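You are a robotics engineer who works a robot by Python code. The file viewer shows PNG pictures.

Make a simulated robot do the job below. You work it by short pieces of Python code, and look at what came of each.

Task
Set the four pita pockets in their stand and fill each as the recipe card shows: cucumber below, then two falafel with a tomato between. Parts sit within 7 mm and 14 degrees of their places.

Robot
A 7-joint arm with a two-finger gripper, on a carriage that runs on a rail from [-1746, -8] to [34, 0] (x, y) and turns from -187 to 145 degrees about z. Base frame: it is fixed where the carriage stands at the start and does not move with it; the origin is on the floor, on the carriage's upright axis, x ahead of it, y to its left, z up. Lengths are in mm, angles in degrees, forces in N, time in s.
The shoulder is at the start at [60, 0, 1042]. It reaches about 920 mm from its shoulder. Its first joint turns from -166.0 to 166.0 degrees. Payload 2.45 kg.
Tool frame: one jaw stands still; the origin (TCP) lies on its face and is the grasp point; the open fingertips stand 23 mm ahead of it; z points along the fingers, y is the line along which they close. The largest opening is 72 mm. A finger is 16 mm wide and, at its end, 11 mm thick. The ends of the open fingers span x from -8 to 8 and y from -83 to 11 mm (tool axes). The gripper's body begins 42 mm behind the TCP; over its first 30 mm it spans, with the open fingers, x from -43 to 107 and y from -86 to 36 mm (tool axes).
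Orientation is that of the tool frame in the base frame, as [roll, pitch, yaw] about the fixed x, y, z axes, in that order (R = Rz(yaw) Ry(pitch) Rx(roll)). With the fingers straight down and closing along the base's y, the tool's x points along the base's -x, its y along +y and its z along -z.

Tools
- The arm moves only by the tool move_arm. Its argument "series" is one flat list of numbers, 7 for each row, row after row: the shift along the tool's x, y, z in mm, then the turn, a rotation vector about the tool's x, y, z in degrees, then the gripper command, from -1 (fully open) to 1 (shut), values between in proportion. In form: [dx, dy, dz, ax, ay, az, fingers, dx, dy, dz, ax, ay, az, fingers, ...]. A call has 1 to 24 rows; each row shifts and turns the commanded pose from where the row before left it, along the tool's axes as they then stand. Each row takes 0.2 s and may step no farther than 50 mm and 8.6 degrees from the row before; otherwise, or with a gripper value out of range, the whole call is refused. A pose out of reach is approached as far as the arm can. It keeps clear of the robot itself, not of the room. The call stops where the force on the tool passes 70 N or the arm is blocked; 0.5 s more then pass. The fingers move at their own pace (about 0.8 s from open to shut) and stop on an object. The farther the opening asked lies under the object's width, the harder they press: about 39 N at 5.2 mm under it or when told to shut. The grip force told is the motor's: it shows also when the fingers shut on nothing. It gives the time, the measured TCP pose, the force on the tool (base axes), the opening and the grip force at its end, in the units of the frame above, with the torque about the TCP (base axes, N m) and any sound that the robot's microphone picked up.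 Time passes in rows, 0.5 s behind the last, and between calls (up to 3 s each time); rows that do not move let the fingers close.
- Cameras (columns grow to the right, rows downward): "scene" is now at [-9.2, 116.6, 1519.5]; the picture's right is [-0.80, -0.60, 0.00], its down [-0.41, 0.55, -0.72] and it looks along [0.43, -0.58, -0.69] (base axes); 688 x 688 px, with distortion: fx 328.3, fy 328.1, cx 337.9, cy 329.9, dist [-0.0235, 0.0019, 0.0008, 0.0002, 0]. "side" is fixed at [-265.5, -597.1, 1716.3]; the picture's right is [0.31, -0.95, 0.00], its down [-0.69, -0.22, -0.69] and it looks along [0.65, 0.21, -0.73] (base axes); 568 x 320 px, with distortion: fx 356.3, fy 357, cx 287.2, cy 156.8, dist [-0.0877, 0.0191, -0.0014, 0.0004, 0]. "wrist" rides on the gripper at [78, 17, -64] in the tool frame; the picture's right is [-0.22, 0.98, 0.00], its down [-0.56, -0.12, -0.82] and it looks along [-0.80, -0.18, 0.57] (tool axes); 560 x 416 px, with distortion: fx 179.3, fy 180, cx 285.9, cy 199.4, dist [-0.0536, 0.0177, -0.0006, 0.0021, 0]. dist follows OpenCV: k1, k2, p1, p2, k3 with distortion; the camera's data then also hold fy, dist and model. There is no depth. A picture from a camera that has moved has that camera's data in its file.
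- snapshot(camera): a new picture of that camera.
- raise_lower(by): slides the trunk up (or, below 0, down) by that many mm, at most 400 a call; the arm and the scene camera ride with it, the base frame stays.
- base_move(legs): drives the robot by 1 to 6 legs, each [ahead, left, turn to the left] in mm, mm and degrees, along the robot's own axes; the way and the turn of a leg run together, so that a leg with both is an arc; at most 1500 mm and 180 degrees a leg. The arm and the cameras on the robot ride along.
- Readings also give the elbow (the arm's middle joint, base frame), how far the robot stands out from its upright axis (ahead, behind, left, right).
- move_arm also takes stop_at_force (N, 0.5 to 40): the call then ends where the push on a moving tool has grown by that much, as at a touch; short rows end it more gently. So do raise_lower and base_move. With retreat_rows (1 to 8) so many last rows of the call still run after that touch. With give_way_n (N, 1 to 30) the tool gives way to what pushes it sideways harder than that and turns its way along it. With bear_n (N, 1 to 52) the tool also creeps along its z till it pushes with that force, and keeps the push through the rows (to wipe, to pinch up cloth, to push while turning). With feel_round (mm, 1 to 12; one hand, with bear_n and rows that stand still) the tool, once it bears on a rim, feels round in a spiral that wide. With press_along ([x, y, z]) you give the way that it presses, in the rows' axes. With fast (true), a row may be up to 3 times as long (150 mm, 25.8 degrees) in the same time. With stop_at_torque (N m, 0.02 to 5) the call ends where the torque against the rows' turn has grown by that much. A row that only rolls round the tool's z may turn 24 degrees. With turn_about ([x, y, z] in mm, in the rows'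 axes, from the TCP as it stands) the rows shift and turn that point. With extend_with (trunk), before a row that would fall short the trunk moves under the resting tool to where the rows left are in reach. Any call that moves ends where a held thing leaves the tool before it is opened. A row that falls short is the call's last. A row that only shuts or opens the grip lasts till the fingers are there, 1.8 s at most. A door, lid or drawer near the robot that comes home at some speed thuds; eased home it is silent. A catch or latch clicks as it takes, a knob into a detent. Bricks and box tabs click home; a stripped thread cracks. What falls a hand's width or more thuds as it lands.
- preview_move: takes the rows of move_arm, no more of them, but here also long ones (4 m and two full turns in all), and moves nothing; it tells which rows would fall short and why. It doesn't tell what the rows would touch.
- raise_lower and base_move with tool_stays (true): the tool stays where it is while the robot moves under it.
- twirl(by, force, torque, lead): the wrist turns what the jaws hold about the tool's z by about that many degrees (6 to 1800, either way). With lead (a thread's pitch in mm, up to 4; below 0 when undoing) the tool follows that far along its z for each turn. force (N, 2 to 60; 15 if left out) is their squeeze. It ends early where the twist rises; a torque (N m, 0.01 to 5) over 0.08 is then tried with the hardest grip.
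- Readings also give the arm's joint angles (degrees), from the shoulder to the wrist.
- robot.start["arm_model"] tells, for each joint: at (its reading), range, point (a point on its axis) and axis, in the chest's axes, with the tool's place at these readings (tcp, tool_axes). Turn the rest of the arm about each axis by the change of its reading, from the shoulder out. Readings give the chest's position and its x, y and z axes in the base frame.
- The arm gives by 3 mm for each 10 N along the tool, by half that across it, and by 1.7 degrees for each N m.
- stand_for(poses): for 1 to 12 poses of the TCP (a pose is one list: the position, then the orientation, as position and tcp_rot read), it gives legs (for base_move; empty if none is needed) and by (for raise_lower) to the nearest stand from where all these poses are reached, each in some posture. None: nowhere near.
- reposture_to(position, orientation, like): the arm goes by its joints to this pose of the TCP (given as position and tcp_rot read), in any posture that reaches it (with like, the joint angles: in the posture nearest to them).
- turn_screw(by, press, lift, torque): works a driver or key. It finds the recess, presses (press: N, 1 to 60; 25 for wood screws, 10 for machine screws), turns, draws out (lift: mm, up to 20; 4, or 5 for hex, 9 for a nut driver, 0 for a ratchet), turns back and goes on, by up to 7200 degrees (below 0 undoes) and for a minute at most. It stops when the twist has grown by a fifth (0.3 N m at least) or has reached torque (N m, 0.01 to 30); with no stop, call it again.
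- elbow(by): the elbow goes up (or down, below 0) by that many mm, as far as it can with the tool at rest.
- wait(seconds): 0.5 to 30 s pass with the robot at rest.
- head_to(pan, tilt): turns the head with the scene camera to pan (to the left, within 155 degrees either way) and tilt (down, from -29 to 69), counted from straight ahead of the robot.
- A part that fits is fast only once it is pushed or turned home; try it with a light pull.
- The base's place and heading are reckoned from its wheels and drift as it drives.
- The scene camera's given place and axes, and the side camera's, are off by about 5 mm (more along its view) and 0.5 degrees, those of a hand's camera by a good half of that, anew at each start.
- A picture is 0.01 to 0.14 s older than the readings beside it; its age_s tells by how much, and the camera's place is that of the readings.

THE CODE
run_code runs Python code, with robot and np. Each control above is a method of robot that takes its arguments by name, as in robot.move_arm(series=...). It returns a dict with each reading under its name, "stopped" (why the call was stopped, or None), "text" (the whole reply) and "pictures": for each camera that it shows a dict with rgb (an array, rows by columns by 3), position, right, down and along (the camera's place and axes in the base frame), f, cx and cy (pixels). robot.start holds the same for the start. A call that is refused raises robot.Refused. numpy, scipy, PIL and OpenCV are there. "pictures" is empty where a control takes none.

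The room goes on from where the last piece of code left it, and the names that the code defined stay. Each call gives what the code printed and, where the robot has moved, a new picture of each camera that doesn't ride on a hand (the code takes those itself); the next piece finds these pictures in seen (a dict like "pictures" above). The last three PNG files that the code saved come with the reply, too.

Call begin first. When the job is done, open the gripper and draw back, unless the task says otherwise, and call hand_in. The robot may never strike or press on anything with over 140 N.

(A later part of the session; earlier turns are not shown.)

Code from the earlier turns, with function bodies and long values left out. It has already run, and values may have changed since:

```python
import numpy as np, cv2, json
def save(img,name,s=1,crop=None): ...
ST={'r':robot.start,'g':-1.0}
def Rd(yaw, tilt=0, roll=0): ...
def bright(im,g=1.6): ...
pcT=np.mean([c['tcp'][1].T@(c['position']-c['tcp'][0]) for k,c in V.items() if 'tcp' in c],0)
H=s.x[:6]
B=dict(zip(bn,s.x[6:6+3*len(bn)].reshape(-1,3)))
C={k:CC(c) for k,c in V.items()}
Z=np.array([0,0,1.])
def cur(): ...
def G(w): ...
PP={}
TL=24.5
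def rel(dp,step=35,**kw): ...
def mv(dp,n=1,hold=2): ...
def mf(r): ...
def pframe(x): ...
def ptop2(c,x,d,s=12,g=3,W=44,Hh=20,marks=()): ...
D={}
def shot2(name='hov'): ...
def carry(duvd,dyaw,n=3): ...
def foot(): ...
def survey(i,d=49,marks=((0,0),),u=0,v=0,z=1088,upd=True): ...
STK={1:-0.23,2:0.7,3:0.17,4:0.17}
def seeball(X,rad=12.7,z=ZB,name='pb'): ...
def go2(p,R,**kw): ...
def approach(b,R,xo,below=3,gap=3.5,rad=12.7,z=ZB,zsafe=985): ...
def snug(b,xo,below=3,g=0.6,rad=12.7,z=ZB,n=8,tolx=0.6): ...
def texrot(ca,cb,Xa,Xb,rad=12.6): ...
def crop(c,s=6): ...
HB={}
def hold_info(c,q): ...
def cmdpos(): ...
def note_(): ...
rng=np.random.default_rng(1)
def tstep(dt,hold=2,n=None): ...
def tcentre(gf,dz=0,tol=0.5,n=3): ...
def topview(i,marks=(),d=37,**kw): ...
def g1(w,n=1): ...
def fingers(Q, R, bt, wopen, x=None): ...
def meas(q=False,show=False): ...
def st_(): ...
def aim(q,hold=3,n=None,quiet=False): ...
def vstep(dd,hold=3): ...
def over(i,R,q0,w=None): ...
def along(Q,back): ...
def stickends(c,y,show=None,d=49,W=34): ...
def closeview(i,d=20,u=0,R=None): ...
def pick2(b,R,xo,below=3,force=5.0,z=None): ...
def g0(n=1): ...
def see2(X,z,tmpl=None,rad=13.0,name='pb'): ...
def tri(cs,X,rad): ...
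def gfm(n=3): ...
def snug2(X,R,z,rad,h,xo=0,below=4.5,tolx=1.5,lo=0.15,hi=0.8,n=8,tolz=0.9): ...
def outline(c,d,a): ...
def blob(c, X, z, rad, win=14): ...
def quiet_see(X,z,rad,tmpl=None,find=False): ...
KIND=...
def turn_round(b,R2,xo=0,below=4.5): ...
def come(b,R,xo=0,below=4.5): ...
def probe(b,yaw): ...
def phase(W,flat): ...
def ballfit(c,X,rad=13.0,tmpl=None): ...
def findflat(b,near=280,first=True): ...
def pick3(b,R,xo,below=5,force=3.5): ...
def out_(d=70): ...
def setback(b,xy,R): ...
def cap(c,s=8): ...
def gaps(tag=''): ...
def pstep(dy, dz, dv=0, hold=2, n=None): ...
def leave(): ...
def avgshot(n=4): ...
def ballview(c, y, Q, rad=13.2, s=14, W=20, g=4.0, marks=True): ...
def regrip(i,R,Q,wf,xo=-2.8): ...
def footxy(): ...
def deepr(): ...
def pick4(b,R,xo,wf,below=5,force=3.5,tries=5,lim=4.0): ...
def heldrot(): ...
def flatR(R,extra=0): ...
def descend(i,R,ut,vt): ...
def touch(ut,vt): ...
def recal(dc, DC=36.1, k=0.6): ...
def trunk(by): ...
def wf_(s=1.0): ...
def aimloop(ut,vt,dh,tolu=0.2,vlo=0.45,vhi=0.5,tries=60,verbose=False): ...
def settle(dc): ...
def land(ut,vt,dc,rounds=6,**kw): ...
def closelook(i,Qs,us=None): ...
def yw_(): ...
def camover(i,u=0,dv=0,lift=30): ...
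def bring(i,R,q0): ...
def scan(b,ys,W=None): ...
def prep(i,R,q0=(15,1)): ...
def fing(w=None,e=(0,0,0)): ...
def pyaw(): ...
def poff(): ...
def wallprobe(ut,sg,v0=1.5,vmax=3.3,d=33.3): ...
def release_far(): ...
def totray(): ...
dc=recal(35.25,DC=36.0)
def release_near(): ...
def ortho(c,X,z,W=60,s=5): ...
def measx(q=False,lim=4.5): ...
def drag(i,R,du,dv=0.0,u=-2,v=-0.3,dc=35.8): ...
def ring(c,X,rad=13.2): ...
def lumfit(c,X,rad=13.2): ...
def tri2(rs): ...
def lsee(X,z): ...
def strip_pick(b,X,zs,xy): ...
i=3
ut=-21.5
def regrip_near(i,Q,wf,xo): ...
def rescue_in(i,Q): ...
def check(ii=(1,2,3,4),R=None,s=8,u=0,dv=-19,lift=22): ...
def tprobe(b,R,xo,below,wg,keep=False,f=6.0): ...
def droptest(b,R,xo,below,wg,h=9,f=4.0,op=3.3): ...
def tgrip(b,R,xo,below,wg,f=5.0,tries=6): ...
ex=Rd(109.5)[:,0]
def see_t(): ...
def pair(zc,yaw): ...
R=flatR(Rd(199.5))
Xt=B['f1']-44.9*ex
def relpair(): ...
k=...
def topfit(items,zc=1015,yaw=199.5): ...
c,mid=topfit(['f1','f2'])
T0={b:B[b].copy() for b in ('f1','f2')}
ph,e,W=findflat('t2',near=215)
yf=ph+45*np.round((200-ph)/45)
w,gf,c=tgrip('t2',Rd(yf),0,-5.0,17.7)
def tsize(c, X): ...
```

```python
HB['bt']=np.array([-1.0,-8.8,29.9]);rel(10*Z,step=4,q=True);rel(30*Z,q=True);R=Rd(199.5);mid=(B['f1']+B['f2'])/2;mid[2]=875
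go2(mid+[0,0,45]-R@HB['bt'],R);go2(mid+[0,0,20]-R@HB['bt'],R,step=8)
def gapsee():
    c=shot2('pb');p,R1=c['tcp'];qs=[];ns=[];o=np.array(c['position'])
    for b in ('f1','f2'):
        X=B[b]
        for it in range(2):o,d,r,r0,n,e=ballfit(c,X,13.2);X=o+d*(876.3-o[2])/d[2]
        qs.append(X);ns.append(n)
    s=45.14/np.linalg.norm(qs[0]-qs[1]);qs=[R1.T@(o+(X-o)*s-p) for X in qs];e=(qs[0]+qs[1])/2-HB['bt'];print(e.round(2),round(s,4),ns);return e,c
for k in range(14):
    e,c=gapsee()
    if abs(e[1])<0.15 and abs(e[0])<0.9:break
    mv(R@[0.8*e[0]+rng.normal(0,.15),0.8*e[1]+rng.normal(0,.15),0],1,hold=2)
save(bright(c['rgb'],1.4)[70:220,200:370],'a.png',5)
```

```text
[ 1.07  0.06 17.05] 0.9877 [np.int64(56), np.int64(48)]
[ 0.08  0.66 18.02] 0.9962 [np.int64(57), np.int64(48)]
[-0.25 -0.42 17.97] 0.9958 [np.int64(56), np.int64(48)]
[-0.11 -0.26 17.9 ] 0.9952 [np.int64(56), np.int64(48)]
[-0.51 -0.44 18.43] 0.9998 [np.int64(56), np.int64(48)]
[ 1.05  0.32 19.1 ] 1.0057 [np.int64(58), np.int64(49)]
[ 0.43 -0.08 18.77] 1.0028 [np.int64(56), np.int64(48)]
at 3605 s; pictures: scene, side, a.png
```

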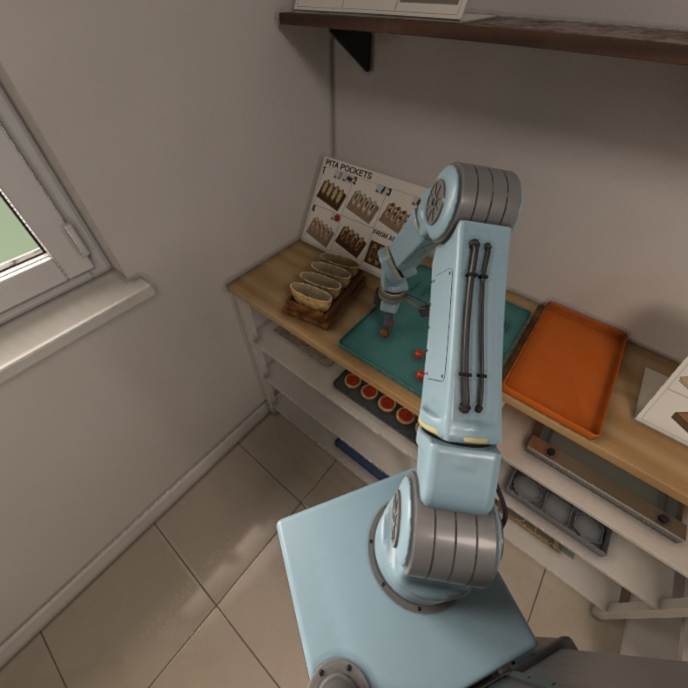

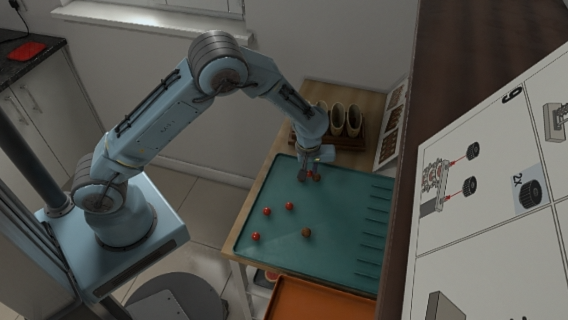

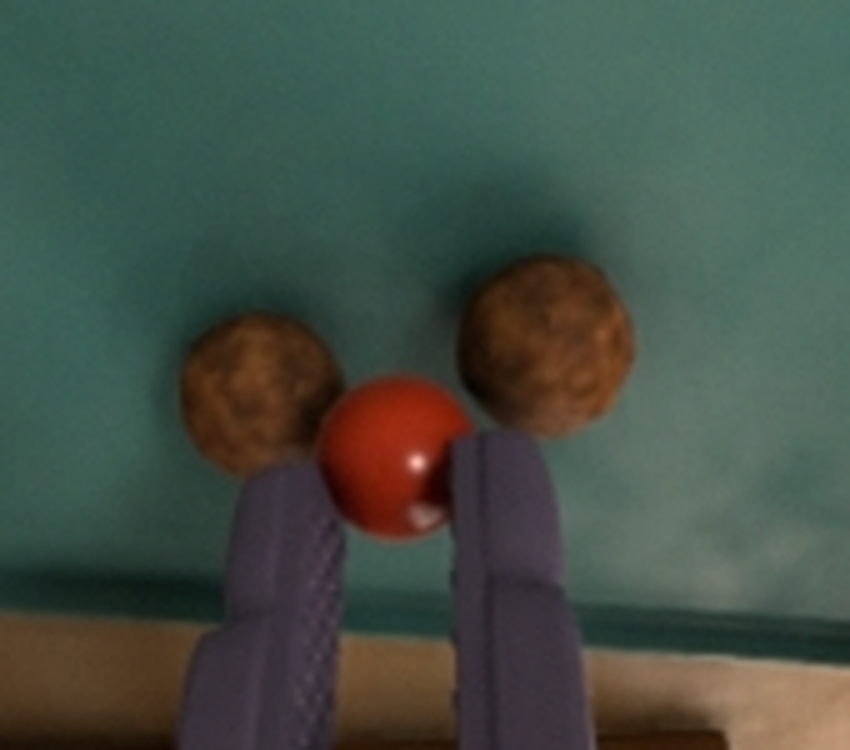

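```python
trunk(-5);gapsee();trunk(-4.9);wf_(0.8);e,c0=gapsee();print(mf(ST['r']))
ST['g']=G(HB['w']+3.3);g0(4);c1=shot2();print(ST['r']['text'][-200:])
save(np.hstack([bright(k['rgb'],1.4)[80:210,205:365] for k in (c0,c1)]),'w.png',4)
trunk(10);rel(35*Z,q=True);B['t2']=mid.copy();c,m_=topfit(['f1','f2','t2'])
print('spacing',(B['f1']-B['f2'])@ex,'tomato to f1',(B['f1']-B['t2'])@ex,'to f2',(B['t2']-B['f2'])@ex)
for b in ('f1','f2'):print(b,texrot(C['T0'],c,T0[b],B[b],13))
save(np.hstack([ortho(C['T0'],(T0['f1']+T0['f2'])/2,876,W=42,s=7),ortho(c,(B['f1']+B['f2'])/2,876,W=42,s=7)]),'a.png')
```

```text
[ 1.11 -0.16 13.97] 1.0048 [np.int64(54), np.int64(47)]
[1.27 0.01 8.16] 0.9962 [np.int64(51), np.int64(45)]
[-0.21, 0.03, -0.12]
 -2.4, -30.3]
stands out: [627.0, 1767.0, 223.0, 1124.0]
chest position: [31.6, -0.1, 1078.0]
chest axes: [[0.8605, -0.5095, 0.0], [0.5095, 0.8605, 0.0], [0.0, 0.0, 1.0]]
head pan, tilt: [-20.0, 48.0]
    f1 [ 411.1  -424.74  876.3 ] 13.3 59 0.23
    f2 [ 425.84 -467.62  876.3 ] 13.08 60 0.25
    t2 [ 418.12 -446.11  875.  ] 11.36 44 0.05
spacing 45.33423647281294 tomato to f1 22.481332209555497 to f2 22.852904263257447
f1 (array([ 0.9,  0.3, -0.3]), 0.98)
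f2 (array([0.9, 0.1, 0.1]), 0.98)
at 3612 s; pictures: scene, side, w.png, a.png
```

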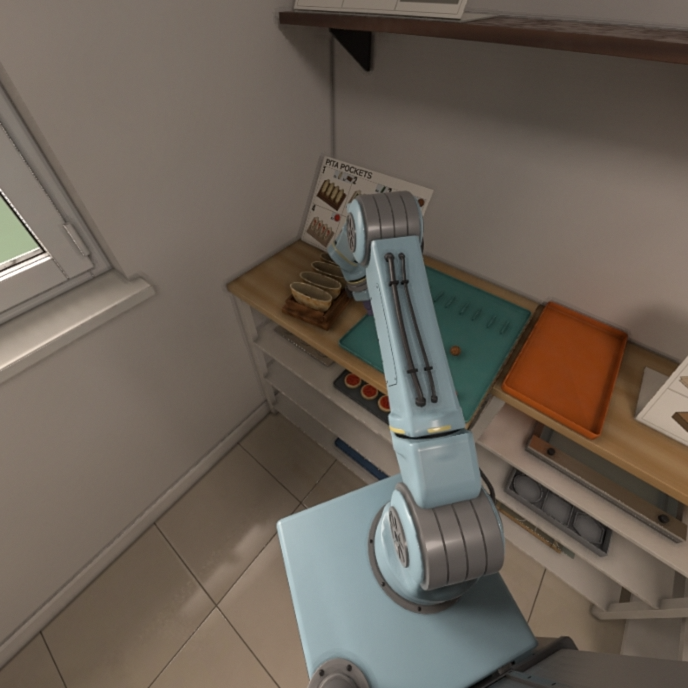

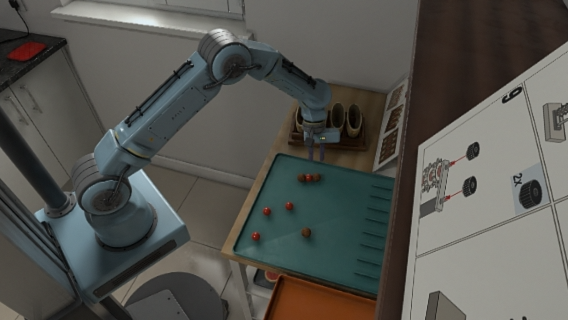

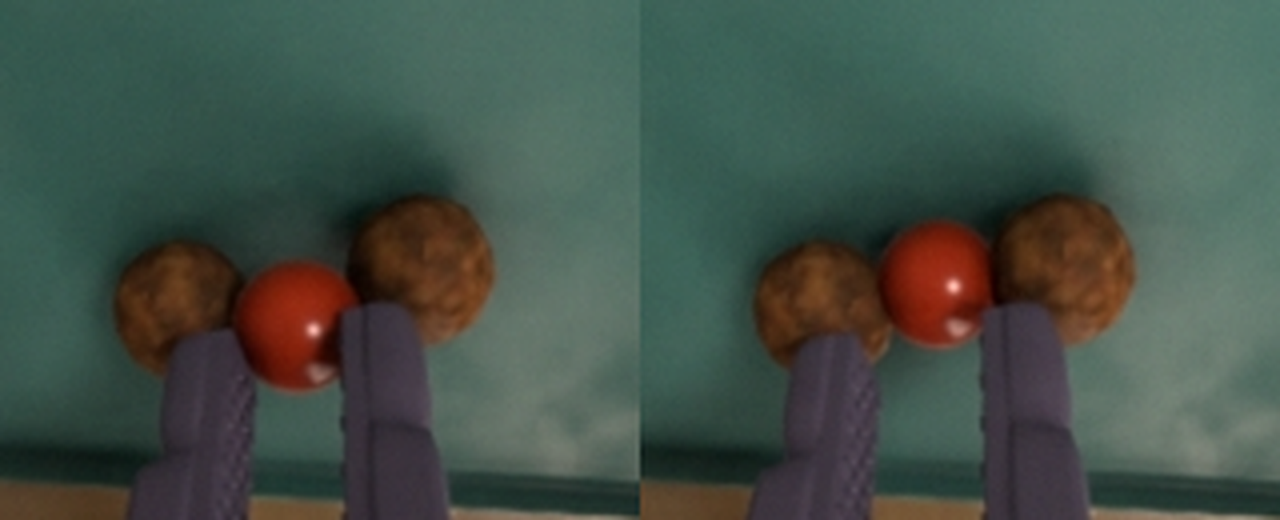

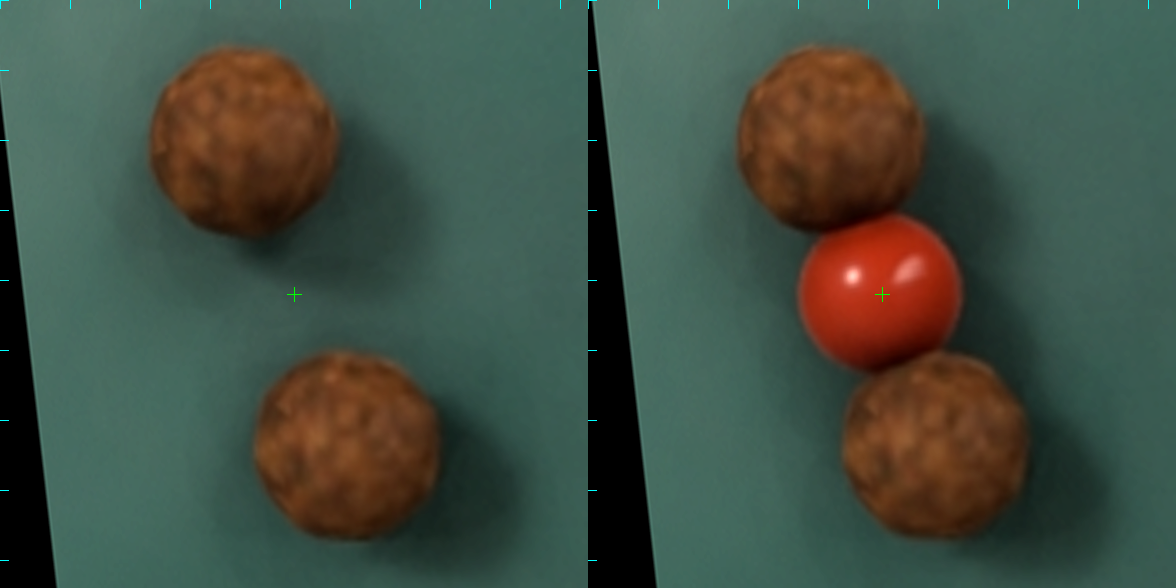

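```python
def fshift(c0,c1):
    for b in ('f1','f2'):
        o,d,r,r0,n,e=ballfit(c0,B[b],13.2);X0=o+d*(876.3-o[2])/d[2];o,d,r,r0,n,e=ballfit(c0,X0,13.2);X0=o+d*(876.3-o[2])/d[2]
        o,d1,r1,_,n,e=ballfit(c1,X0,13.2,r);X1=o+d1*(876.3-o[2])/d1[2];print(b,'shift along',round((X1-X0)@ex,2),'across',round(np.cross(ex,X1-X0)[2],2),n,texrot(c0,c1,X0,X1,13))
fshift(c0,c1)
R=Rd(109.5);X=B['t2'].copy();bt=np.array([0,-15,TL-1.0]);go2(X-R@bt+[0,0,70],Rd(150),w=30);go2(X-R@bt+[0,0,50],R);go2(X-R@bt+[0,0,22],R)
c=quiet_see(X,875.0,11.55);X=c['Y'];go2(X-R@bt+[0,0,14],R,step=5);c=quiet_see(X,875.0,11.55);X=c['Y'];go2(X-R@bt,R,step=3)
c=snug2(X,R,875.0,11.55,10.9,xo=0,below=1.0,tolx=0.8);ST['g']=G(19.8);g0(4);gf=gfm(3);print(gf,c['q']);HB.update(bt=np.array([c['q'][0],-10.7,c['q'][2]]),b='t2')
trunk(4);rel(12*Z,step=4,q=True);rel(45*Z,q=True);setback('t2',(350,-400),Rd(199.5));rel(50*Z,q=True)
```

```text
f1 shift along 0.14 across 0.02 47 (array([-0.2,  0. , -0.4]), 0.97)
f2 shift along 0.07 across -0.07 38 (array([-6.6, -3.2,  4.4]), 0.53)
Traceback (most recent call last):
  File "code288", line 9, in <module>
    c=snug2(X,R,875.0,11.55,10.9,xo=0,below=1.0,tolx=0.8);ST['g']=G(19.8);g0(4);gf=gfm(3);print(gf,c['q']);HB.update(bt=np.array([c['q'][0],-10.7,c['q'][2]]),b='t2')
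  File "code159", line 7, in snug2
    c=quiet_see(X,z,rad);X=c['Y'];e=c['q']-bt;g=-c['q'][1]-h
  File "code161", line 33, in quiet_see
    assert n>22 and e<0.5 and (tmpl is not None or abs(r0-rad)<0.7),(n,e,r0);return c
           ^^^^^^^^^^^^^^^^^^^^^^^^^^^^^^^^^^^^^^^^^^^^^^^^^^^^^^^^
AssertionError: (np.int64(19), np.float64(0.11401480125137706), np.float64(11.26002179024381))
at 3618 s; pictures: scene, side
```

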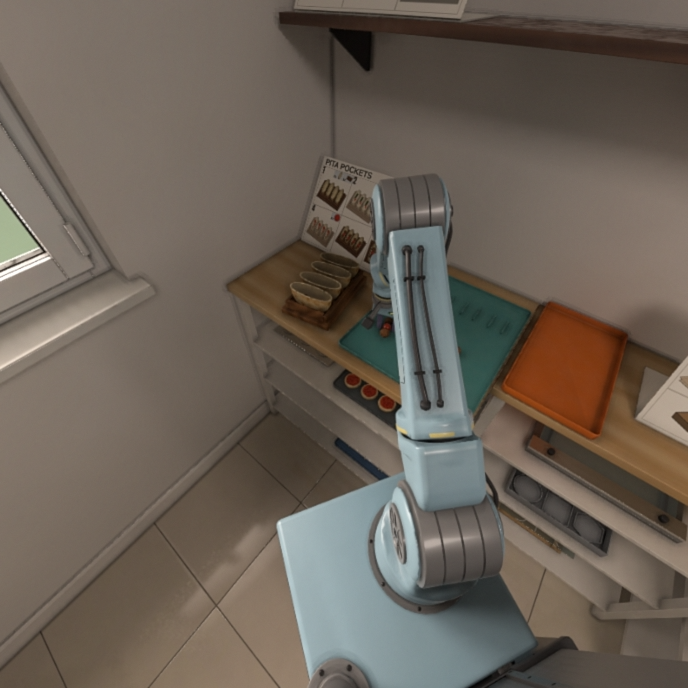

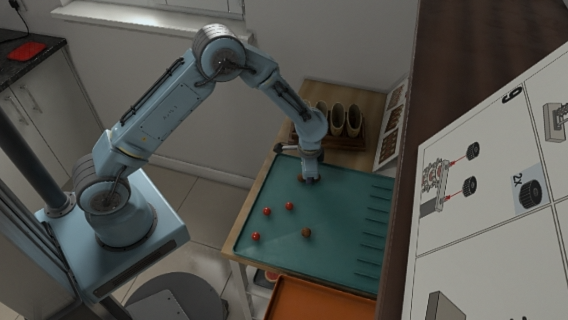

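```python
def loose(X,z,rad):
    c=shot2('pb');o,d,r,r0,n,e=ballfit(c,X,rad);Y=o+d*(z-o[2])/d[2];p,R1=c['tcp'];c['Y']=Y;c['q']=R1.T@(Y-p);return c
for k in range(5):
    c=loose(X,875.0,11.4);X=c['Y'];print(c['q'].round(2));g=-c['q'][1]-10.6
    if 0.0<g<1.0:break
    go2(cur()[0]+R@[0,-(g-0.5)*0.85,0],R,step=1.5)
ST['g']=G(19.8);g0(4);gf=gfm(3);print(gf);assert gf>2.5;HB.update(bt=np.array([c['q'][0],-10.7,c['q'][2]]),b='t2')
trunk(4);rel(12*Z,step=4,q=True);rel(45*Z,q=True);setback('t2',(350,-400),Rd(199.5));rel(50*Z,q=True)
c,m_=topfit(['f1','f2']);print('spacing',(B['f1']-B['f2'])@ex)
come('f2',Rd(199.5));pick4('f2',Rd(199.5),0,23.85,force=4.5,lim=3,tries=7);trunk(3);R=flatR(Rd(199.5))
for k in range(16):
    e,c=relpair();print(e.round(2),c['n'])
    if abs(e[1]-43.9)<0.15 and abs(e[0])<1.0:break
    mv(R@[0.8*e[0]+rng.normal(0,.15),0.8*(e[1]-43.9)+rng.normal(0,.15),0],1,hold=2)
for k in range(6):
    trunk(-1.0);wf_(0.8)
    if mf(ST['r'])[2]>0.5:break
ST['g']=G(30);g0(3);tstep([0,2,0]);rel(15*Z,step=5,q=True);rel(40*Z,q=True);B['f2']=B['f1']-44.2*ex
c,mid=topfit(['f1','f2']);SP=(B['f1']-B['f2'])@ex;print('spacing',SP);C['T0']=c;T0={b:B[b].copy() for b in ('f1','f2')}
```

```text
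[ -2.02 -15.53  23.53]
[ -1.53 -12.21  23.32]
[ -2.36 -11.08  23.4 ]
5.1000000000000005
set down [ -3.1 -10.4  23.6] [ 351.2 -398.7  875. ] 
    f1 [ 410.6  -423.43  876.3 ] 13.3 72 0.22
    f2 [ 425.3  -466.56  876.3 ] 13.19 72 0.18
spacing 45.563208035727314
gf 1.8 width 23.49 before [ -0.15 -13.31  19.63] [ 0.3 -0.2 -1.8] held [ -0.99 -12.37  19.63] [-3.2 -0.5 -0.2]
gf 5.0 width 23.55 before [  0.77 -12.44  19.8 ] [-0.1 -0.1 -0.7] held [  0.57 -12.04  19.8 ] [-1.3 -0.2 -0.7]
bt [  0.57 -12.38  19.8 ]
[-0.06 44.85  2.9 ] 72
[-0.16 44.29  2.89] 72
[-0.15 44.23  2.89] 72
[-0.14 44.24  2.88] 72
[-0.13 44.31  2.87] 72
[ 0.36 42.82  2.88] 72
[-0.68 43.22  2.95] 72
[ 0.62 43.84  2.92] 72
    f1 [ 410.81 -423.7   876.3 ] 13.29 72 0.2
    f2 [ 426.12 -465.09  876.3 ] 13.18 72 0.22
spacing 44.130659570485285
at 3682 s; pictures: scene, side
```

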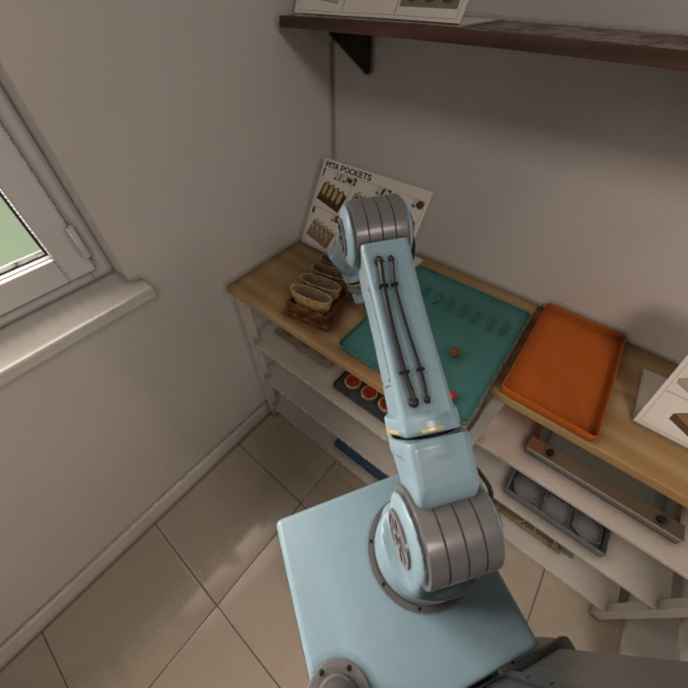

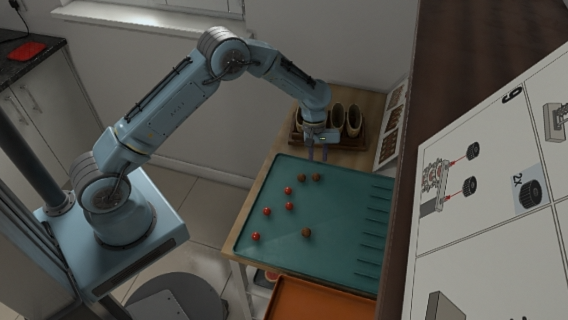

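```python
rel(10*Z,q=True);come('t2',Rd(199.5));print(probe('t2',199.5))
w,gf,c=tgrip('t2',Rd(199.5),0,-5.0,17.4);qs,r0,n=tsize(c,c['Y']);print(qs,r0)
HB.update(bt=np.array([(qs[0]+c['q'][0])/2,-w/2-0.05,(qs[2]+c['q'][2])/2]),w=w,b='t2');print(HB['bt'])
rel(10*Z,step=4,q=True);rel(30*Z,q=True);R=Rd(199.5);mid=(B['f1']+B['f2'])/2;mid[2]=875
go2(mid+[0,0,45]-R@HB['bt'],R);go2(mid+[0,0,20]-R@HB['bt'],R,step=8)
def gapsee():
    c=shot2('pb');p,R1=c['tcp'];qs=[];ns=[];o=np.array(c['position'])
    for b in ('f1','f2'):
        X=B[b]
        for it in range(2):o,d,r,r0,n,e=ballfit(c,X,13.2);X=o+d*(876.3-o[2])/d[2]
        qs.append(X);ns.append(int(n))
    s=SP/((qs[0]-qs[1])@ex);qs=[R1.T@(o+(X-o)*s-p) for X in qs];e=(qs[0]+qs[1])/2-HB['bt'];print(e.round(2),round(s,4),ns);return e,c
for k in range(14):
    e,c=gapsee()
    if abs(e[1])<0.15 and abs(e[0]-0.5)<0.9:break
    mv(R@[0.8*(e[0]-0.5)+rng.normal(0,.15),0.8*e[1]+rng.normal(0,.15),0],1,hold=2)
trunk(-4.5);e,_=gapsee();trunk(-(e[2]-9.0));wf_(0.8);e,c0=gapsee();print(mf(ST['r']))
ST['g']=G(HB['w']+3.3);g0(4);c1=shot2();fshift(c0,c1)
save(np.hstack([bright(k['rgb'],1.4)[80:210,205:365] for k in (c0,c1)]),'w.png',4)
trunk(9);rel(35*Z,q=True);B['t2']=mid.copy();c,m_=topfit(['f1','f2','t2'])
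print('spacing',(B['f1']-B['f2'])@ex,'tomato to f1',(B['f1']-B['t2'])@ex,'to f2',(B['t2']-B['f2'])@ex)
for b in ('f1','f2'):print(b,texrot(C['T0'],c,T0[b],B[b],13))
```

```text
yaw 199.5 width 20.43 before [ -1.3 -12.   20.2] after [ -0.7 -10.4  20.2]
20.426666666666666
  below -5.2 gf 0.5 width 16.80 before [-0.21 -9.69 29.75] held [-0.27 -8.08 29.75] F [-0.16, -0.04, 1.18]
  below -5.1 gf 10.6 width 17.55 before [ 0.64 -9.44 29.56] held [ 0.42 -8.38 29.58] F [0.61, -0.63, 0.15]
  below -5.4 gf 0.0 width 16.89 before [-0.02 -9.67 29.86] held [-0.09 -8.   29.86] F [0.03, -0.21, 0.08]
  below -4.9 gf 2.7 width 16.64 before [ 0.17 -9.62 29.37] held [ 0.18 -8.   29.38] F [-0.46, 0.38, 2.27]
[-1.31 -8.39 31.  ] 11.237314057680734
[-0.56 -8.37 30.19]
[ 0.14 -1.5  18.41] 0.999 [55, 49]
[ 0.45  0.46 19.29] 1.0067 [58, 48]
[-0.03  0.87 18.76] 1.0019 [58, 46]
[ 0.41 -1.33 19.05] 1.0046 [55, 49]
[ 1.01 -0.19 18.71] 1.0016 [57, 48]
[ 0.73 -0.33 19.01] 1.0042 [57, 48]
[ 0.82 -0.28 18.87] 1.0029 [57, 48]
[ 0.26  0.18 18.44] 0.9992 [57, 48]
[ 0.52  1.11 18.51] 0.9998 [58, 47]
[ 0.35  0.9  18.76] 1.002 [58, 48]
[-0.15 -0.11 18.88] 1.003 [56, 48]
[-0.31  0.2  14.04] 1.0 [54, 44]
[-0.06  0.21  8.38] 0.9941 [51, 42]
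[0.01, 0.1, 0.09]
f1 shift along 0.59 across 0.0 47 (array([-0.4,  0.1, -0. ]), 0.96)
f2 shift along -1.2 across -0.08 38 (array([-5.1, -2.2,  3.3]), 0.58)
    f1 [ 410.6  -423.32  876.3 ] 13.19 59 0.21
    f2 [ 426.37 -465.86  876.3 ] 13.01 60 0.23
    t2 [ 417.95 -444.71  875.  ] 11.32 45 0.03
spacing 45.36368825326589 tomato to f1 22.61704462262326 to f2 22.74664363064263
f1 (array([0.1, 0.3, 0.5]), 0.97)
f2 (array([-0.3,  0.2, -0.3]), 0.98)
at 3737 s; pictures: scene, side, w.png
```

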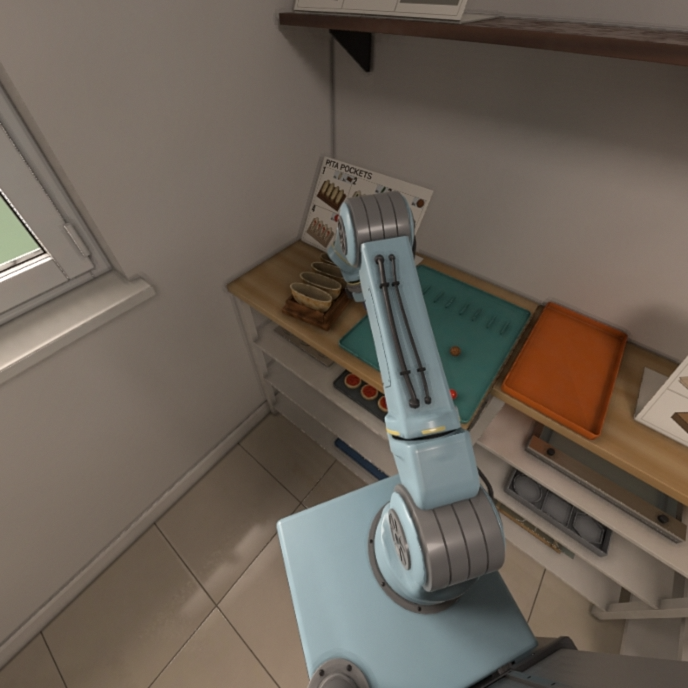

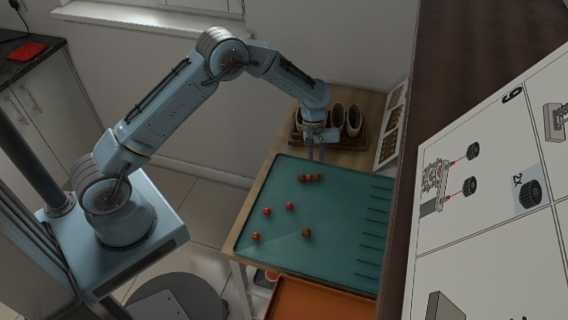

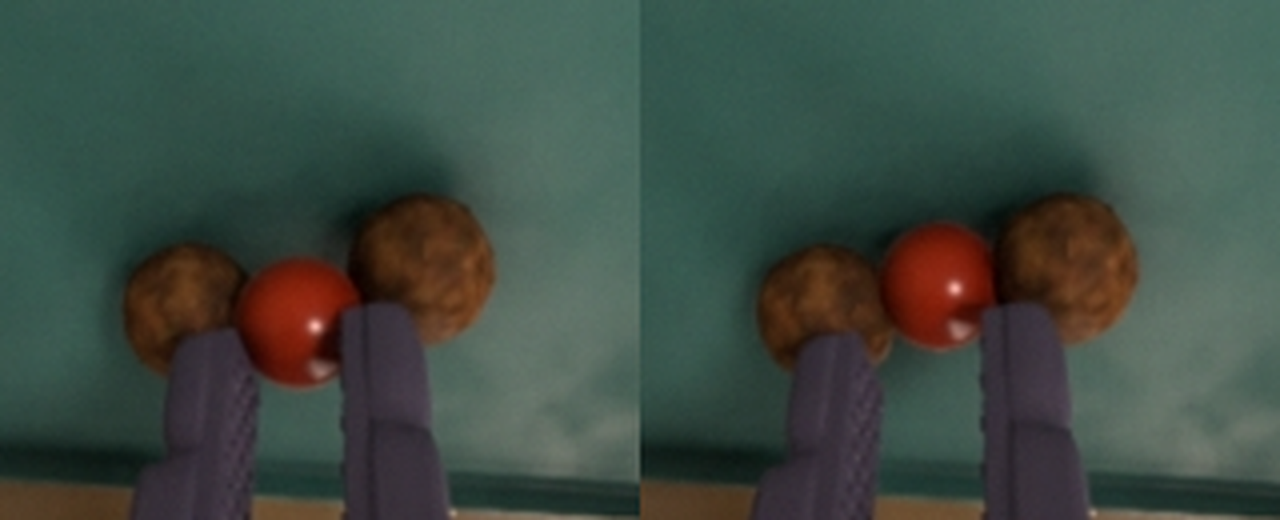

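```python
def untomato(b,xy):
    R=Rd(109.5);X=B[b].copy();bt=np.array([0,-15,TL-1.0]);go2(X-R@bt+[0,0,70],Rd(150),w=30);go2(X-R@bt+[0,0,50],R);go2(X-R@bt+[0,0,22],R)
    c=loose(X,875.0,11.4);X=c['Y'];go2(X-R@bt+[0,0,14],R,step=5);c=loose(X,875.0,11.4);X=c['Y'];go2(X-R@bt,R,step=3)
    for k in range(5):
        c=loose(X,875.0,11.4);X=c['Y'];g=-c['q'][1]-10.6
        if 0.0<g<1.0:break
        go2(cur()[0]+R@[0,-(g-0.5)*0.85,0],R,step=1.5)
    ST['g']=G(19.8);g0(4);gf=gfm(3);print(gf,c['q']);assert gf>2.5;HB.update(bt=np.array([c['q'][0],-10.7,c['q'][2]]),b=b)
    trunk(4);rel(12*Z,step=4,q=True);rel(45*Z,q=True);setback(b,xy,Rd(199.5));rel(50*Z,q=True)
untomato('t2',(350,-385))
come('f2',Rd(199.5));pick4('f2',Rd(199.5),0,23.7,force=4.5,lim=3,tries=7);rel(10*Z,step=4,q=True);rel(30*Z,q=True);setback('f2',(350,-520),flatR(Rd(199.5)))
print(ST['r']['trunk travel left (down, up)']);W=scan('f2',(205,199,193));print(phase(W,23.6))
```

```text
5.066666666666666 [ -1.21 -10.98  23.84]
set down [ -0.8 -10.2  22.3] [ 351.6 -385.   875. ] 
gf 4.2 width 23.66 before [  0.26 -12.95  20.05] [ 0.4 -0.  -3. ] held [ -0.16 -12.03  20.03] [-1.8 -0.3 -1.5]
bt [ -0.16 -12.41  20.03]
set down [  0.  -11.9  19.9] [ 350.7 -518.9  876.3] (array([ 0. , -0.2,  1.1]), 0.83)
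[-577.0, 13.0]
  yaw 205 width 24.02 before [  0.4 -13.9  20.4] after [ -0.2 -12.9  20.4]
  yaw 199 width 24.05 before [ -0.7 -13.5  20.1] after [  0.2 -12.5  20.1]
  yaw 193 width 24.04 before [ -0.2 -13.8  20.3] after [ -0.6 -12.7  20.3]
(np.float64(20.5), np.float64(0.41685243485889806))
at 3812 s; pictures: scene, side
```

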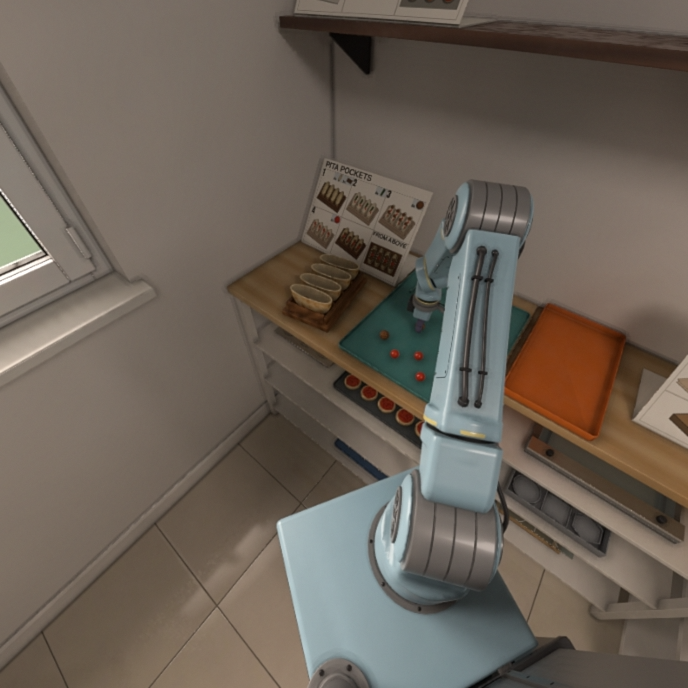

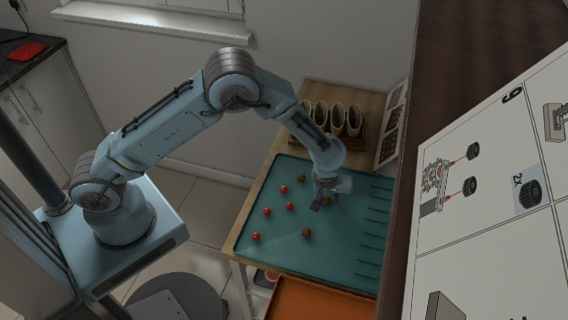

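```python
pick4('f2',Rd(218.5,7.5,13.0),3.0,25.3,below=4.5,lim=1.6,tries=6);print(HB['rot'],HB['w'])
i=3;R=flatR(Rd(270+PP[i][3],7.5,13.0));c,y,e=prep(i,R);STK[i]=e[2]-0.05;ut=STK[i]+22.05
descend(i,R,ut,-1.8);dc=touch(ut-2,-2.0);dc=recal(dc,DC=36.0);D['ks']=[];trunk(3);meas(q=True);note_()
land(ut,-2.5,dc,tolu=0.12,vlo=0.4,vhi=0.4);print('rel',D['tx'][0]-STK[i],fing(HB['w']+3.3))
```

```text
gf 9.2 width 26.06 before [  3.52 -13.8   20.11] [-0.3  1.3  2.3] held [  3.19 -13.21  19.93] [-1.8 -0.9  0. ]
gf 2.1 width 25.87 before [  2.77 -13.83  20.14] [ 0.6 -0.3 -0.3] held [  2.03 -13.32  19.93] [-3.4 -1.2  0.1]
gf 3.3 width 25.85 before [  3.37 -14.28  20.1 ] [-0.2  0.   0.2] held [  2.18 -13.46  19.75] [-3.2 -1.1 -0.5]
gf 3.8 width 25.89 before [  3.   -14.12  20.04] [ 0.3  0.5 -0.8] held [  2.49 -13.55  19.84] [-3.2 -1.   0.5]
gf 3.6 width 25.90 before [  2.79 -13.89  19.75] [ 0.1 -0.6  0.1] held [  2.56 -13.25  19.56] [-3.9 -0.8  0.7]
gf 3.3 width 25.87 before [  3.47 -14.12  20.01] [ 0.6 -0.1 -0.2] held [  2.29 -13.17  19.63] [-5.6 -1.5  0.7]
Traceback (most recent call last):
  File "code292", line 2, in <module>
    pick4('f2',Rd(218.5,7.5,13.0),3.0,25.3,below=4.5,lim=1.6,tries=6);print(HB['rot'],HB['w'])
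    ~~~~~^^^^^^^^^^^^^^^^^^^^^^^^^^^^^^^^^^^^^^^^^^^^^^^^^^^^^^^^^^^^
  File "code176", line 13, in pick4
    else: raise Exception('no clean grip')
          ^^^^^^^^^^^^^^^^^^^^^^^^^^^^^^^^
Exception: no clean grip
at 3853 s; pictures: scene, side
```

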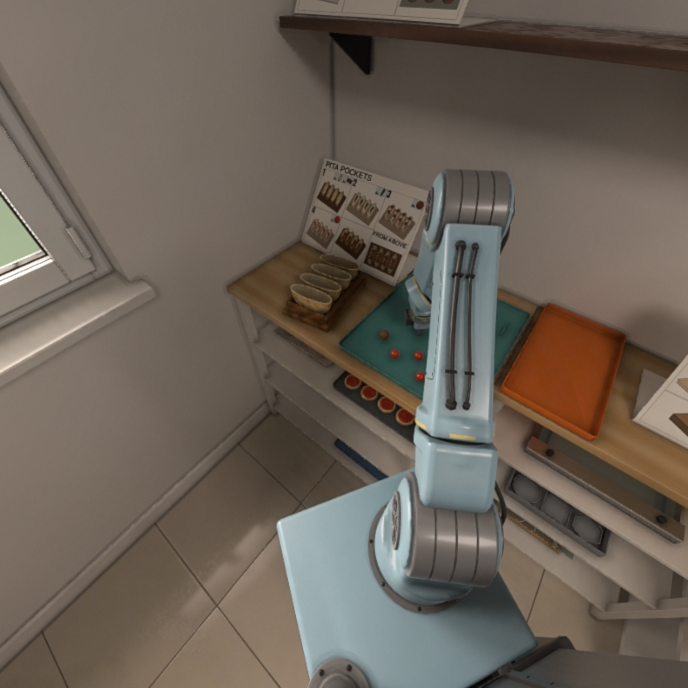

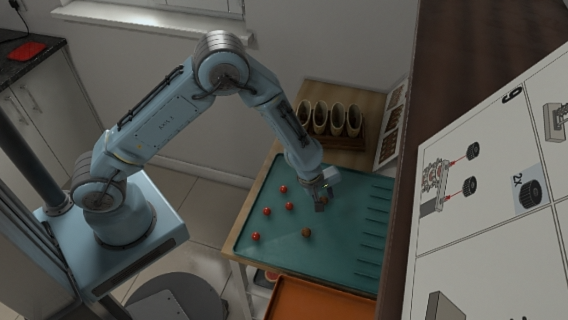

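```python
pick4('f2',Rd(218.5,7.5,10.0),3.0,25.7,below=4.5,lim=4.2,tries=6);print(HB['rot'],HB['w'])
i=3;R=flatR(Rd(270+PP[i][3],7.5,10.0));c,y,e=prep(i,R);STK[i]=e[2]-0.05;ut=STK[i]+22.05
descend(i,R,ut,-1.8);dc=touch(ut-2,-2.0);dc=recal(dc,DC=36.0);D['ks']=[];trunk(3);meas(q=True);note_()
land(ut,-2.5,dc,tolu=0.12,vlo=0.4,vhi=0.4);print('rel',D['tx'][0]-STK[i],fing(HB['w']+3.3))
```

```text
gf 3.8 width 25.75 before [  2.81 -14.22  19.36] [-0.1  0.  -0.1] held [  1.95 -13.09  19.04] [-4.6 -1.5  0.4]
gf 3.6 width 25.76 before [  3.07 -13.61  19.72] [0.4 0.2 0.1] held [  1.81 -12.87  19.44] [-2.2 -1.2 -0.7]
gf 1.3 width 25.46 before [  2.74 -13.87  19.91] [-0.1 -0.5  0. ] held [  1.73 -13.34  19.68] [-2.8 -1.5  0.1]
gf 1.9 width 25.25 before [  2.65 -13.7   20.65] [-0.4  0.2  0.5] held [  0.81 -13.18  20.31] [-6.2 -2.3  1. ]
gf 2.5 width 25.12 before [  3.45 -13.82  19.95] [ 0.  -0.5 -0.2] held [  2.6  -12.89  19.66] [-4.4 -1.6  0.9]
gf 2.6 width 25.00 before [  3.2  -13.38  20.18] [0.6 0.  0. ] held [  2.51 -12.83  19.99] [-2.9 -1.3  0.8]
bt [  2.51 -13.13  19.99]
[-2.9 -1.3  0.8] 25.00400000000001
turn in grip (array([ 0.1, -0.7, -0.4]), 0.81) 3.1
fit 0.14 48 [   3.8  -18.  -113.2]
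stick [-25.8   20.7   -2.55] [-2.6 -0.3 46.4 13.8]
turn in grip (array([ 0. , -0.5, -0.5]), 0.8) 3.3
  aim [18.62 -1.3  27.  ] ball [19.19 -1.35 26.89] F [0.36, 0.19, -0.1] pita [-0.68 -1.14] yaw -0.75 roll [-0.3 -0.2]
  aim [18.99 -1.8  31.  ] ball [19.58 -2.23 30.9 ] F [-0.12, 0.15, 0.11] pita [-0.6  -1.08] yaw -0.77 roll [-0.2 -0.2]
touch [18.09 -2.14 36.38] F [0.83, -0.11, 1.79] pita [-0.65 -0.96] yaw -0.74 roll [-0.3 -0.1]
range fix [ 0.19  0.02 -0.19]
down after 1 [19.4  -2.45 36.13] F [-0.28, 0.01, 0.6] pita [-0.57 -1.03] yaw -0.73 roll [-0.2 -0.1]
rel 22.002033669618065 {'fix': (6.6, [-17.4, 13.4, -0.1], 47.5), 'mov': (2.5, [46.0, 8.2, 36.2], 38.7)}
at 3924 s; pictures: scene, side
```

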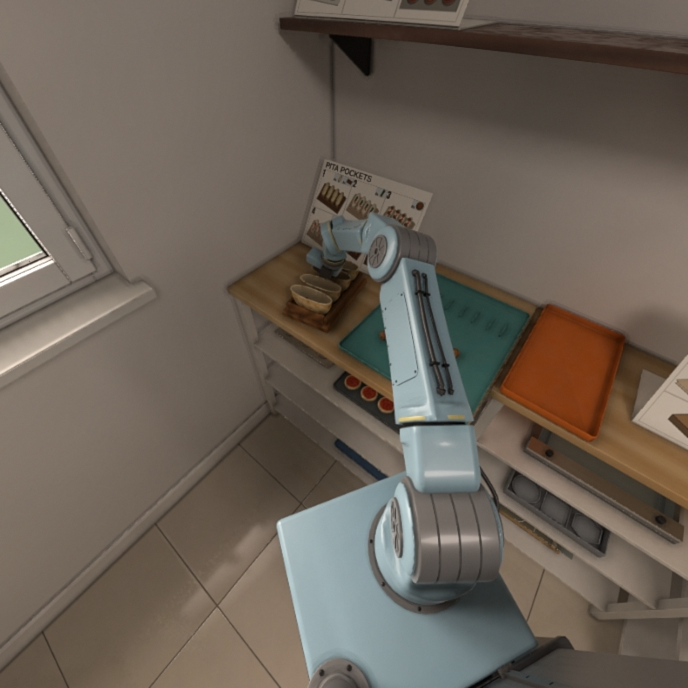

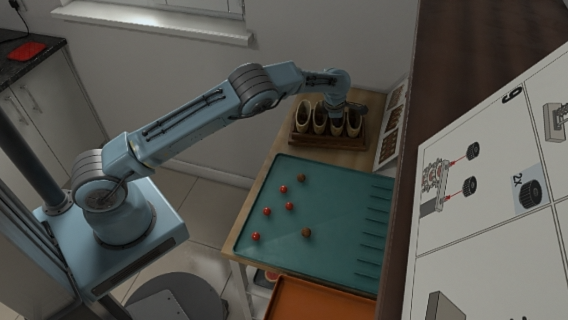

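```python
wf_(1.5);meas()
if D['F'][2]<0.3: trunk(1.0);trunk(-1.3);wf_(1.5);meas()
release_far()
def look1(i,Q,u=0,dv=-20):
    c,y=camover(i,u=u,dv=dv,lift=22);print(stickends(c,y)[0]);return c,y,ptop2(c,y,36.0,marks=[(*Q,13.2)])
c,y,im=look1(3,(19.4,-2.45));save(im,'a.png')
```

```text
ball [19.4  -2.45 36.13] F [-0.09, -0.08, 1.04] pita [-0.59 -1.01] yaw -0.73 roll [-0.2 -0.1]
  open gap fixed 0.03 moving 3.27  x 0.04 z -0.01 F [-0.11, 0.02, 0.0] pita [-0.51 -1.03] yaw -0.70 roll [-0.3 -0.1]
  away gap fixed 1.39 moving 1.91  x 0.21 z 0.47 F [-0.08, -0.11, -0.51] pita [-0.55 -1.04] yaw -0.67 roll [-0.3 -0. ]
  lift gap fixed 0.88 moving 2.42  x -0.05 z 2.50 F [0, 0, 0] pita [-0.54 -1.02] yaw -0.70 roll [-0.2 -0.1]
  open gap fixed 0.85 moving 5.55  x -0.09 z 2.44 F [-0.19, -0.03, 0.04] pita [-0.59 -1.04] yaw -0.68 roll [-0.2 -0.1]
  up gap fixed 3.39 moving 3.01  x -0.87 z 5.41 F [-0.4, -0.12, -0.2] pita [-0.6  -1.04] yaw -0.73 roll [-0.2 -0.1]
  up gap fixed 2.81 moving 3.59  x -2.09 z 16.81 F [0, 0, 0] pita [-0.73 -1.04] yaw -0.80 roll [-0.2 -0.2]
  up gap fixed 3.34 moving 3.06  x -6.07 z 41.84 F [0, 0, 0] pita [-0.64 -1.03] yaw -0.69 roll [-0.2 -0.1]
   err [ 1.66  0.83 -0.8 ] [-0.05 -0.07 -0.02]
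fit 0.14 49 [   2.3  -19.4 -108.1]
[-25.7   5.1 -10.3]
at 3937 s; pictures: scene, side, a.png
```

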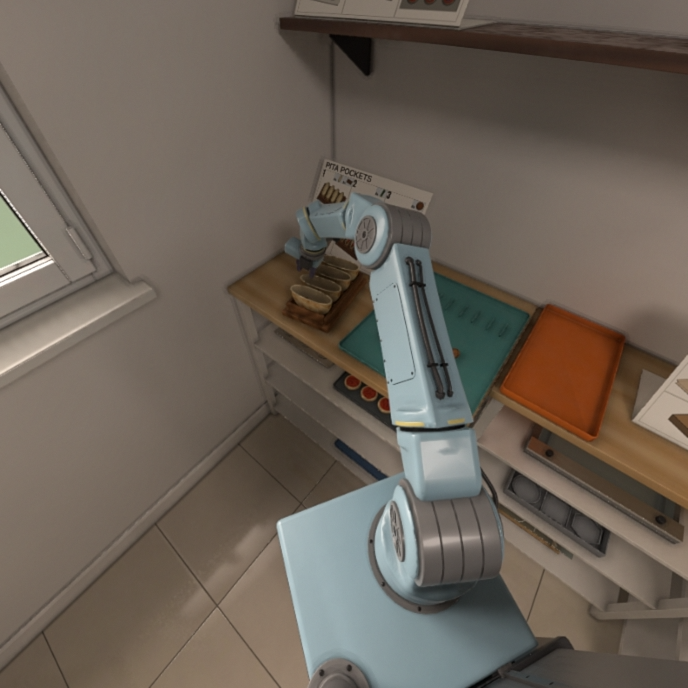

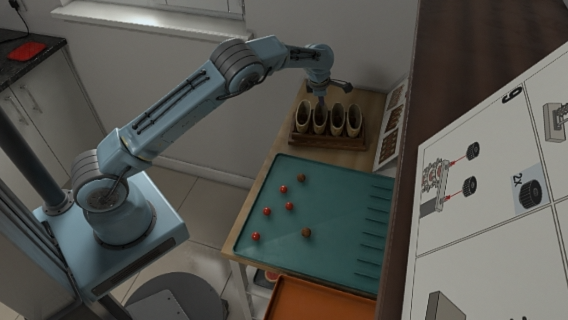

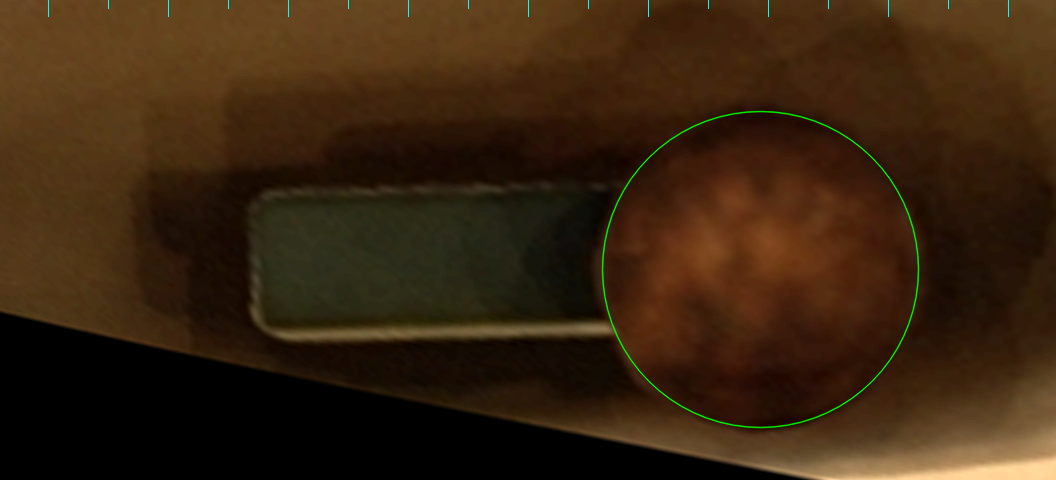

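```python
C['E1']=c;c['y']=y
def regrip2(i,R,Q,wf,bt):
    HB['bt']=np.array(bt,float);HB['w']=wf;HB['rest']=np.array(Q,float)
    zt=pframe(PP[i])[1].T@R[:,2];zt=zt/zt[2];yt=pframe(PP[i])[1].T@R[:,1]
    path=lambda d,g:HB['rest']+(d-Q[2])*np.array([zt[0],0,1])+g*yt
    over(i,R,path(-35,3.5),w=wf+6.8);D['Rn']=None
    for d,g in ((-5,3.3),(12,3.3),(22,3.3),(29,3.2),(Q[2]-0.4,2.8)): aim(path(d,g),quiet=True)
    for k in range(14):
        e=gaps('snug')
        if 0.15<-e[1]<0.8 and abs(e[0])<0.9 and abs(e[2])<0.7:break
        g=max(0.6,-e[1]-1.3);aim(path(Q[2]-0.2,g)+rng.normal(0,0.15,3),quiet=True)
    ST['g']=G(wf-0.55);g0(4);gf=gfm(4);e=gaps('held gf %.1f'%gf);assert gf>1.5
    HB['bt']=HB['bt']+[e[0],0,e[2]];return e
bt0=HB['bt'].copy();e=regrip2(3,R,[19.05,-2.5,36.13],HB['w'],bt0)
```

```text
snug gap fixed 2.63 moving 4.17  x -0.69 z 0.29 F [-0.02, -0.01, -0.3] pita [-0.57 -1.07] yaw -0.66 roll [-0.1 -0. ]
  snug gap fixed 1.23 moving 5.57  x -0.60 z 0.24 F [-0.27, 0.19, 0.02] pita [-0.51 -1.08] yaw -0.53 roll [-0.2 -0. ]
  snug gap fixed -0.02 moving 6.82  x -0.11 z 1.09 F [-0.26, -0.05, 0.12] pita [-0.6  -1.07] yaw -0.70 roll [-0.2 -0.1]
  snug gap fixed 0.24 moving 6.56  x -0.07 z 0.06 F [0.1, 0.05, 0.03] pita [-0.57 -1.05] yaw -0.64 roll [-0.2 -0. ]
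  held gf 1.1 gap fixed 0.23 moving -0.78  x -0.04 z 0.04 F [0.1, -0.06, 0.12] pita [-0.52 -1.04] yaw -0.62 roll [-0.2  0. ]
Traceback (most recent call last):
  File "code295", line 15, in <module>
    bt0=HB['bt'].copy();e=regrip2(3,R,[19.05,-2.5,36.13],HB['w'],bt0)
                          ~~~~~~~^^^^^^^^^^^^^^^^^^^^^^^^^^^^^^^^^^^^
  File "code295", line 13, in regrip2
    ST['g']=G(wf-0.55);g0(4);gf=gfm(4);e=gaps('held gf %.1f'%gf);assert gf>1.5
                                                                        ^^^^^^
AssertionError
at 3952 s; pictures: scene, side
```

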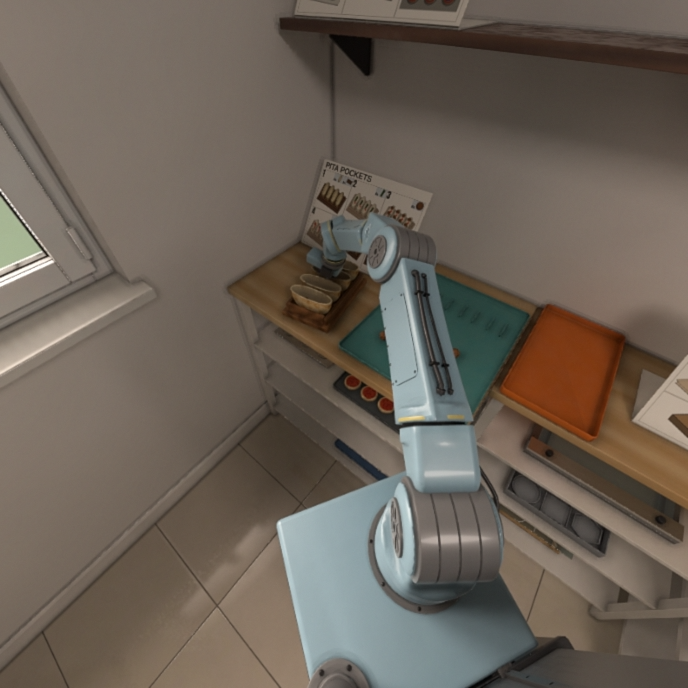

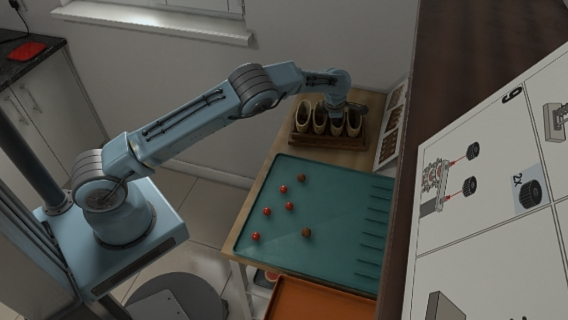

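```python
ST['g']=G(28.2);g0(3);ST['g']=G(24.1);g0(4);gf=gfm(4);HB['w']=24.1+gf/7.5;print(gf,HB['w']);assert gf>1.8
HB['bt'][1]=bt0[1]+(25.0-HB['w'])/2
D['ks']=[];trunk(3);meas(q=True);note_();land(STK[3]+22.6,-2.5,36.1,tolu=0.12,vlo=0.4,vhi=0.4);wf_(1.5);meas();print('rel',D['tx'][0]-STK[3],fing(HB['w']+3.3))
release_far();c,y,im=look1(3,(19.6,-2.5));save(im,'a.png')
```

```text
1.15 24.253333333333334
Traceback (most recent call last):
  File "code296", line 2, in <module>
    ST['g']=G(28.2);g0(3);ST['g']=G(24.1);g0(4);gf=gfm(4);HB['w']=24.1+gf/7.5;print(gf,HB['w']);assert gf>1.8
                                                                                                       ^^^^^^
AssertionError
at 3955 s; pictures: scene, side
```

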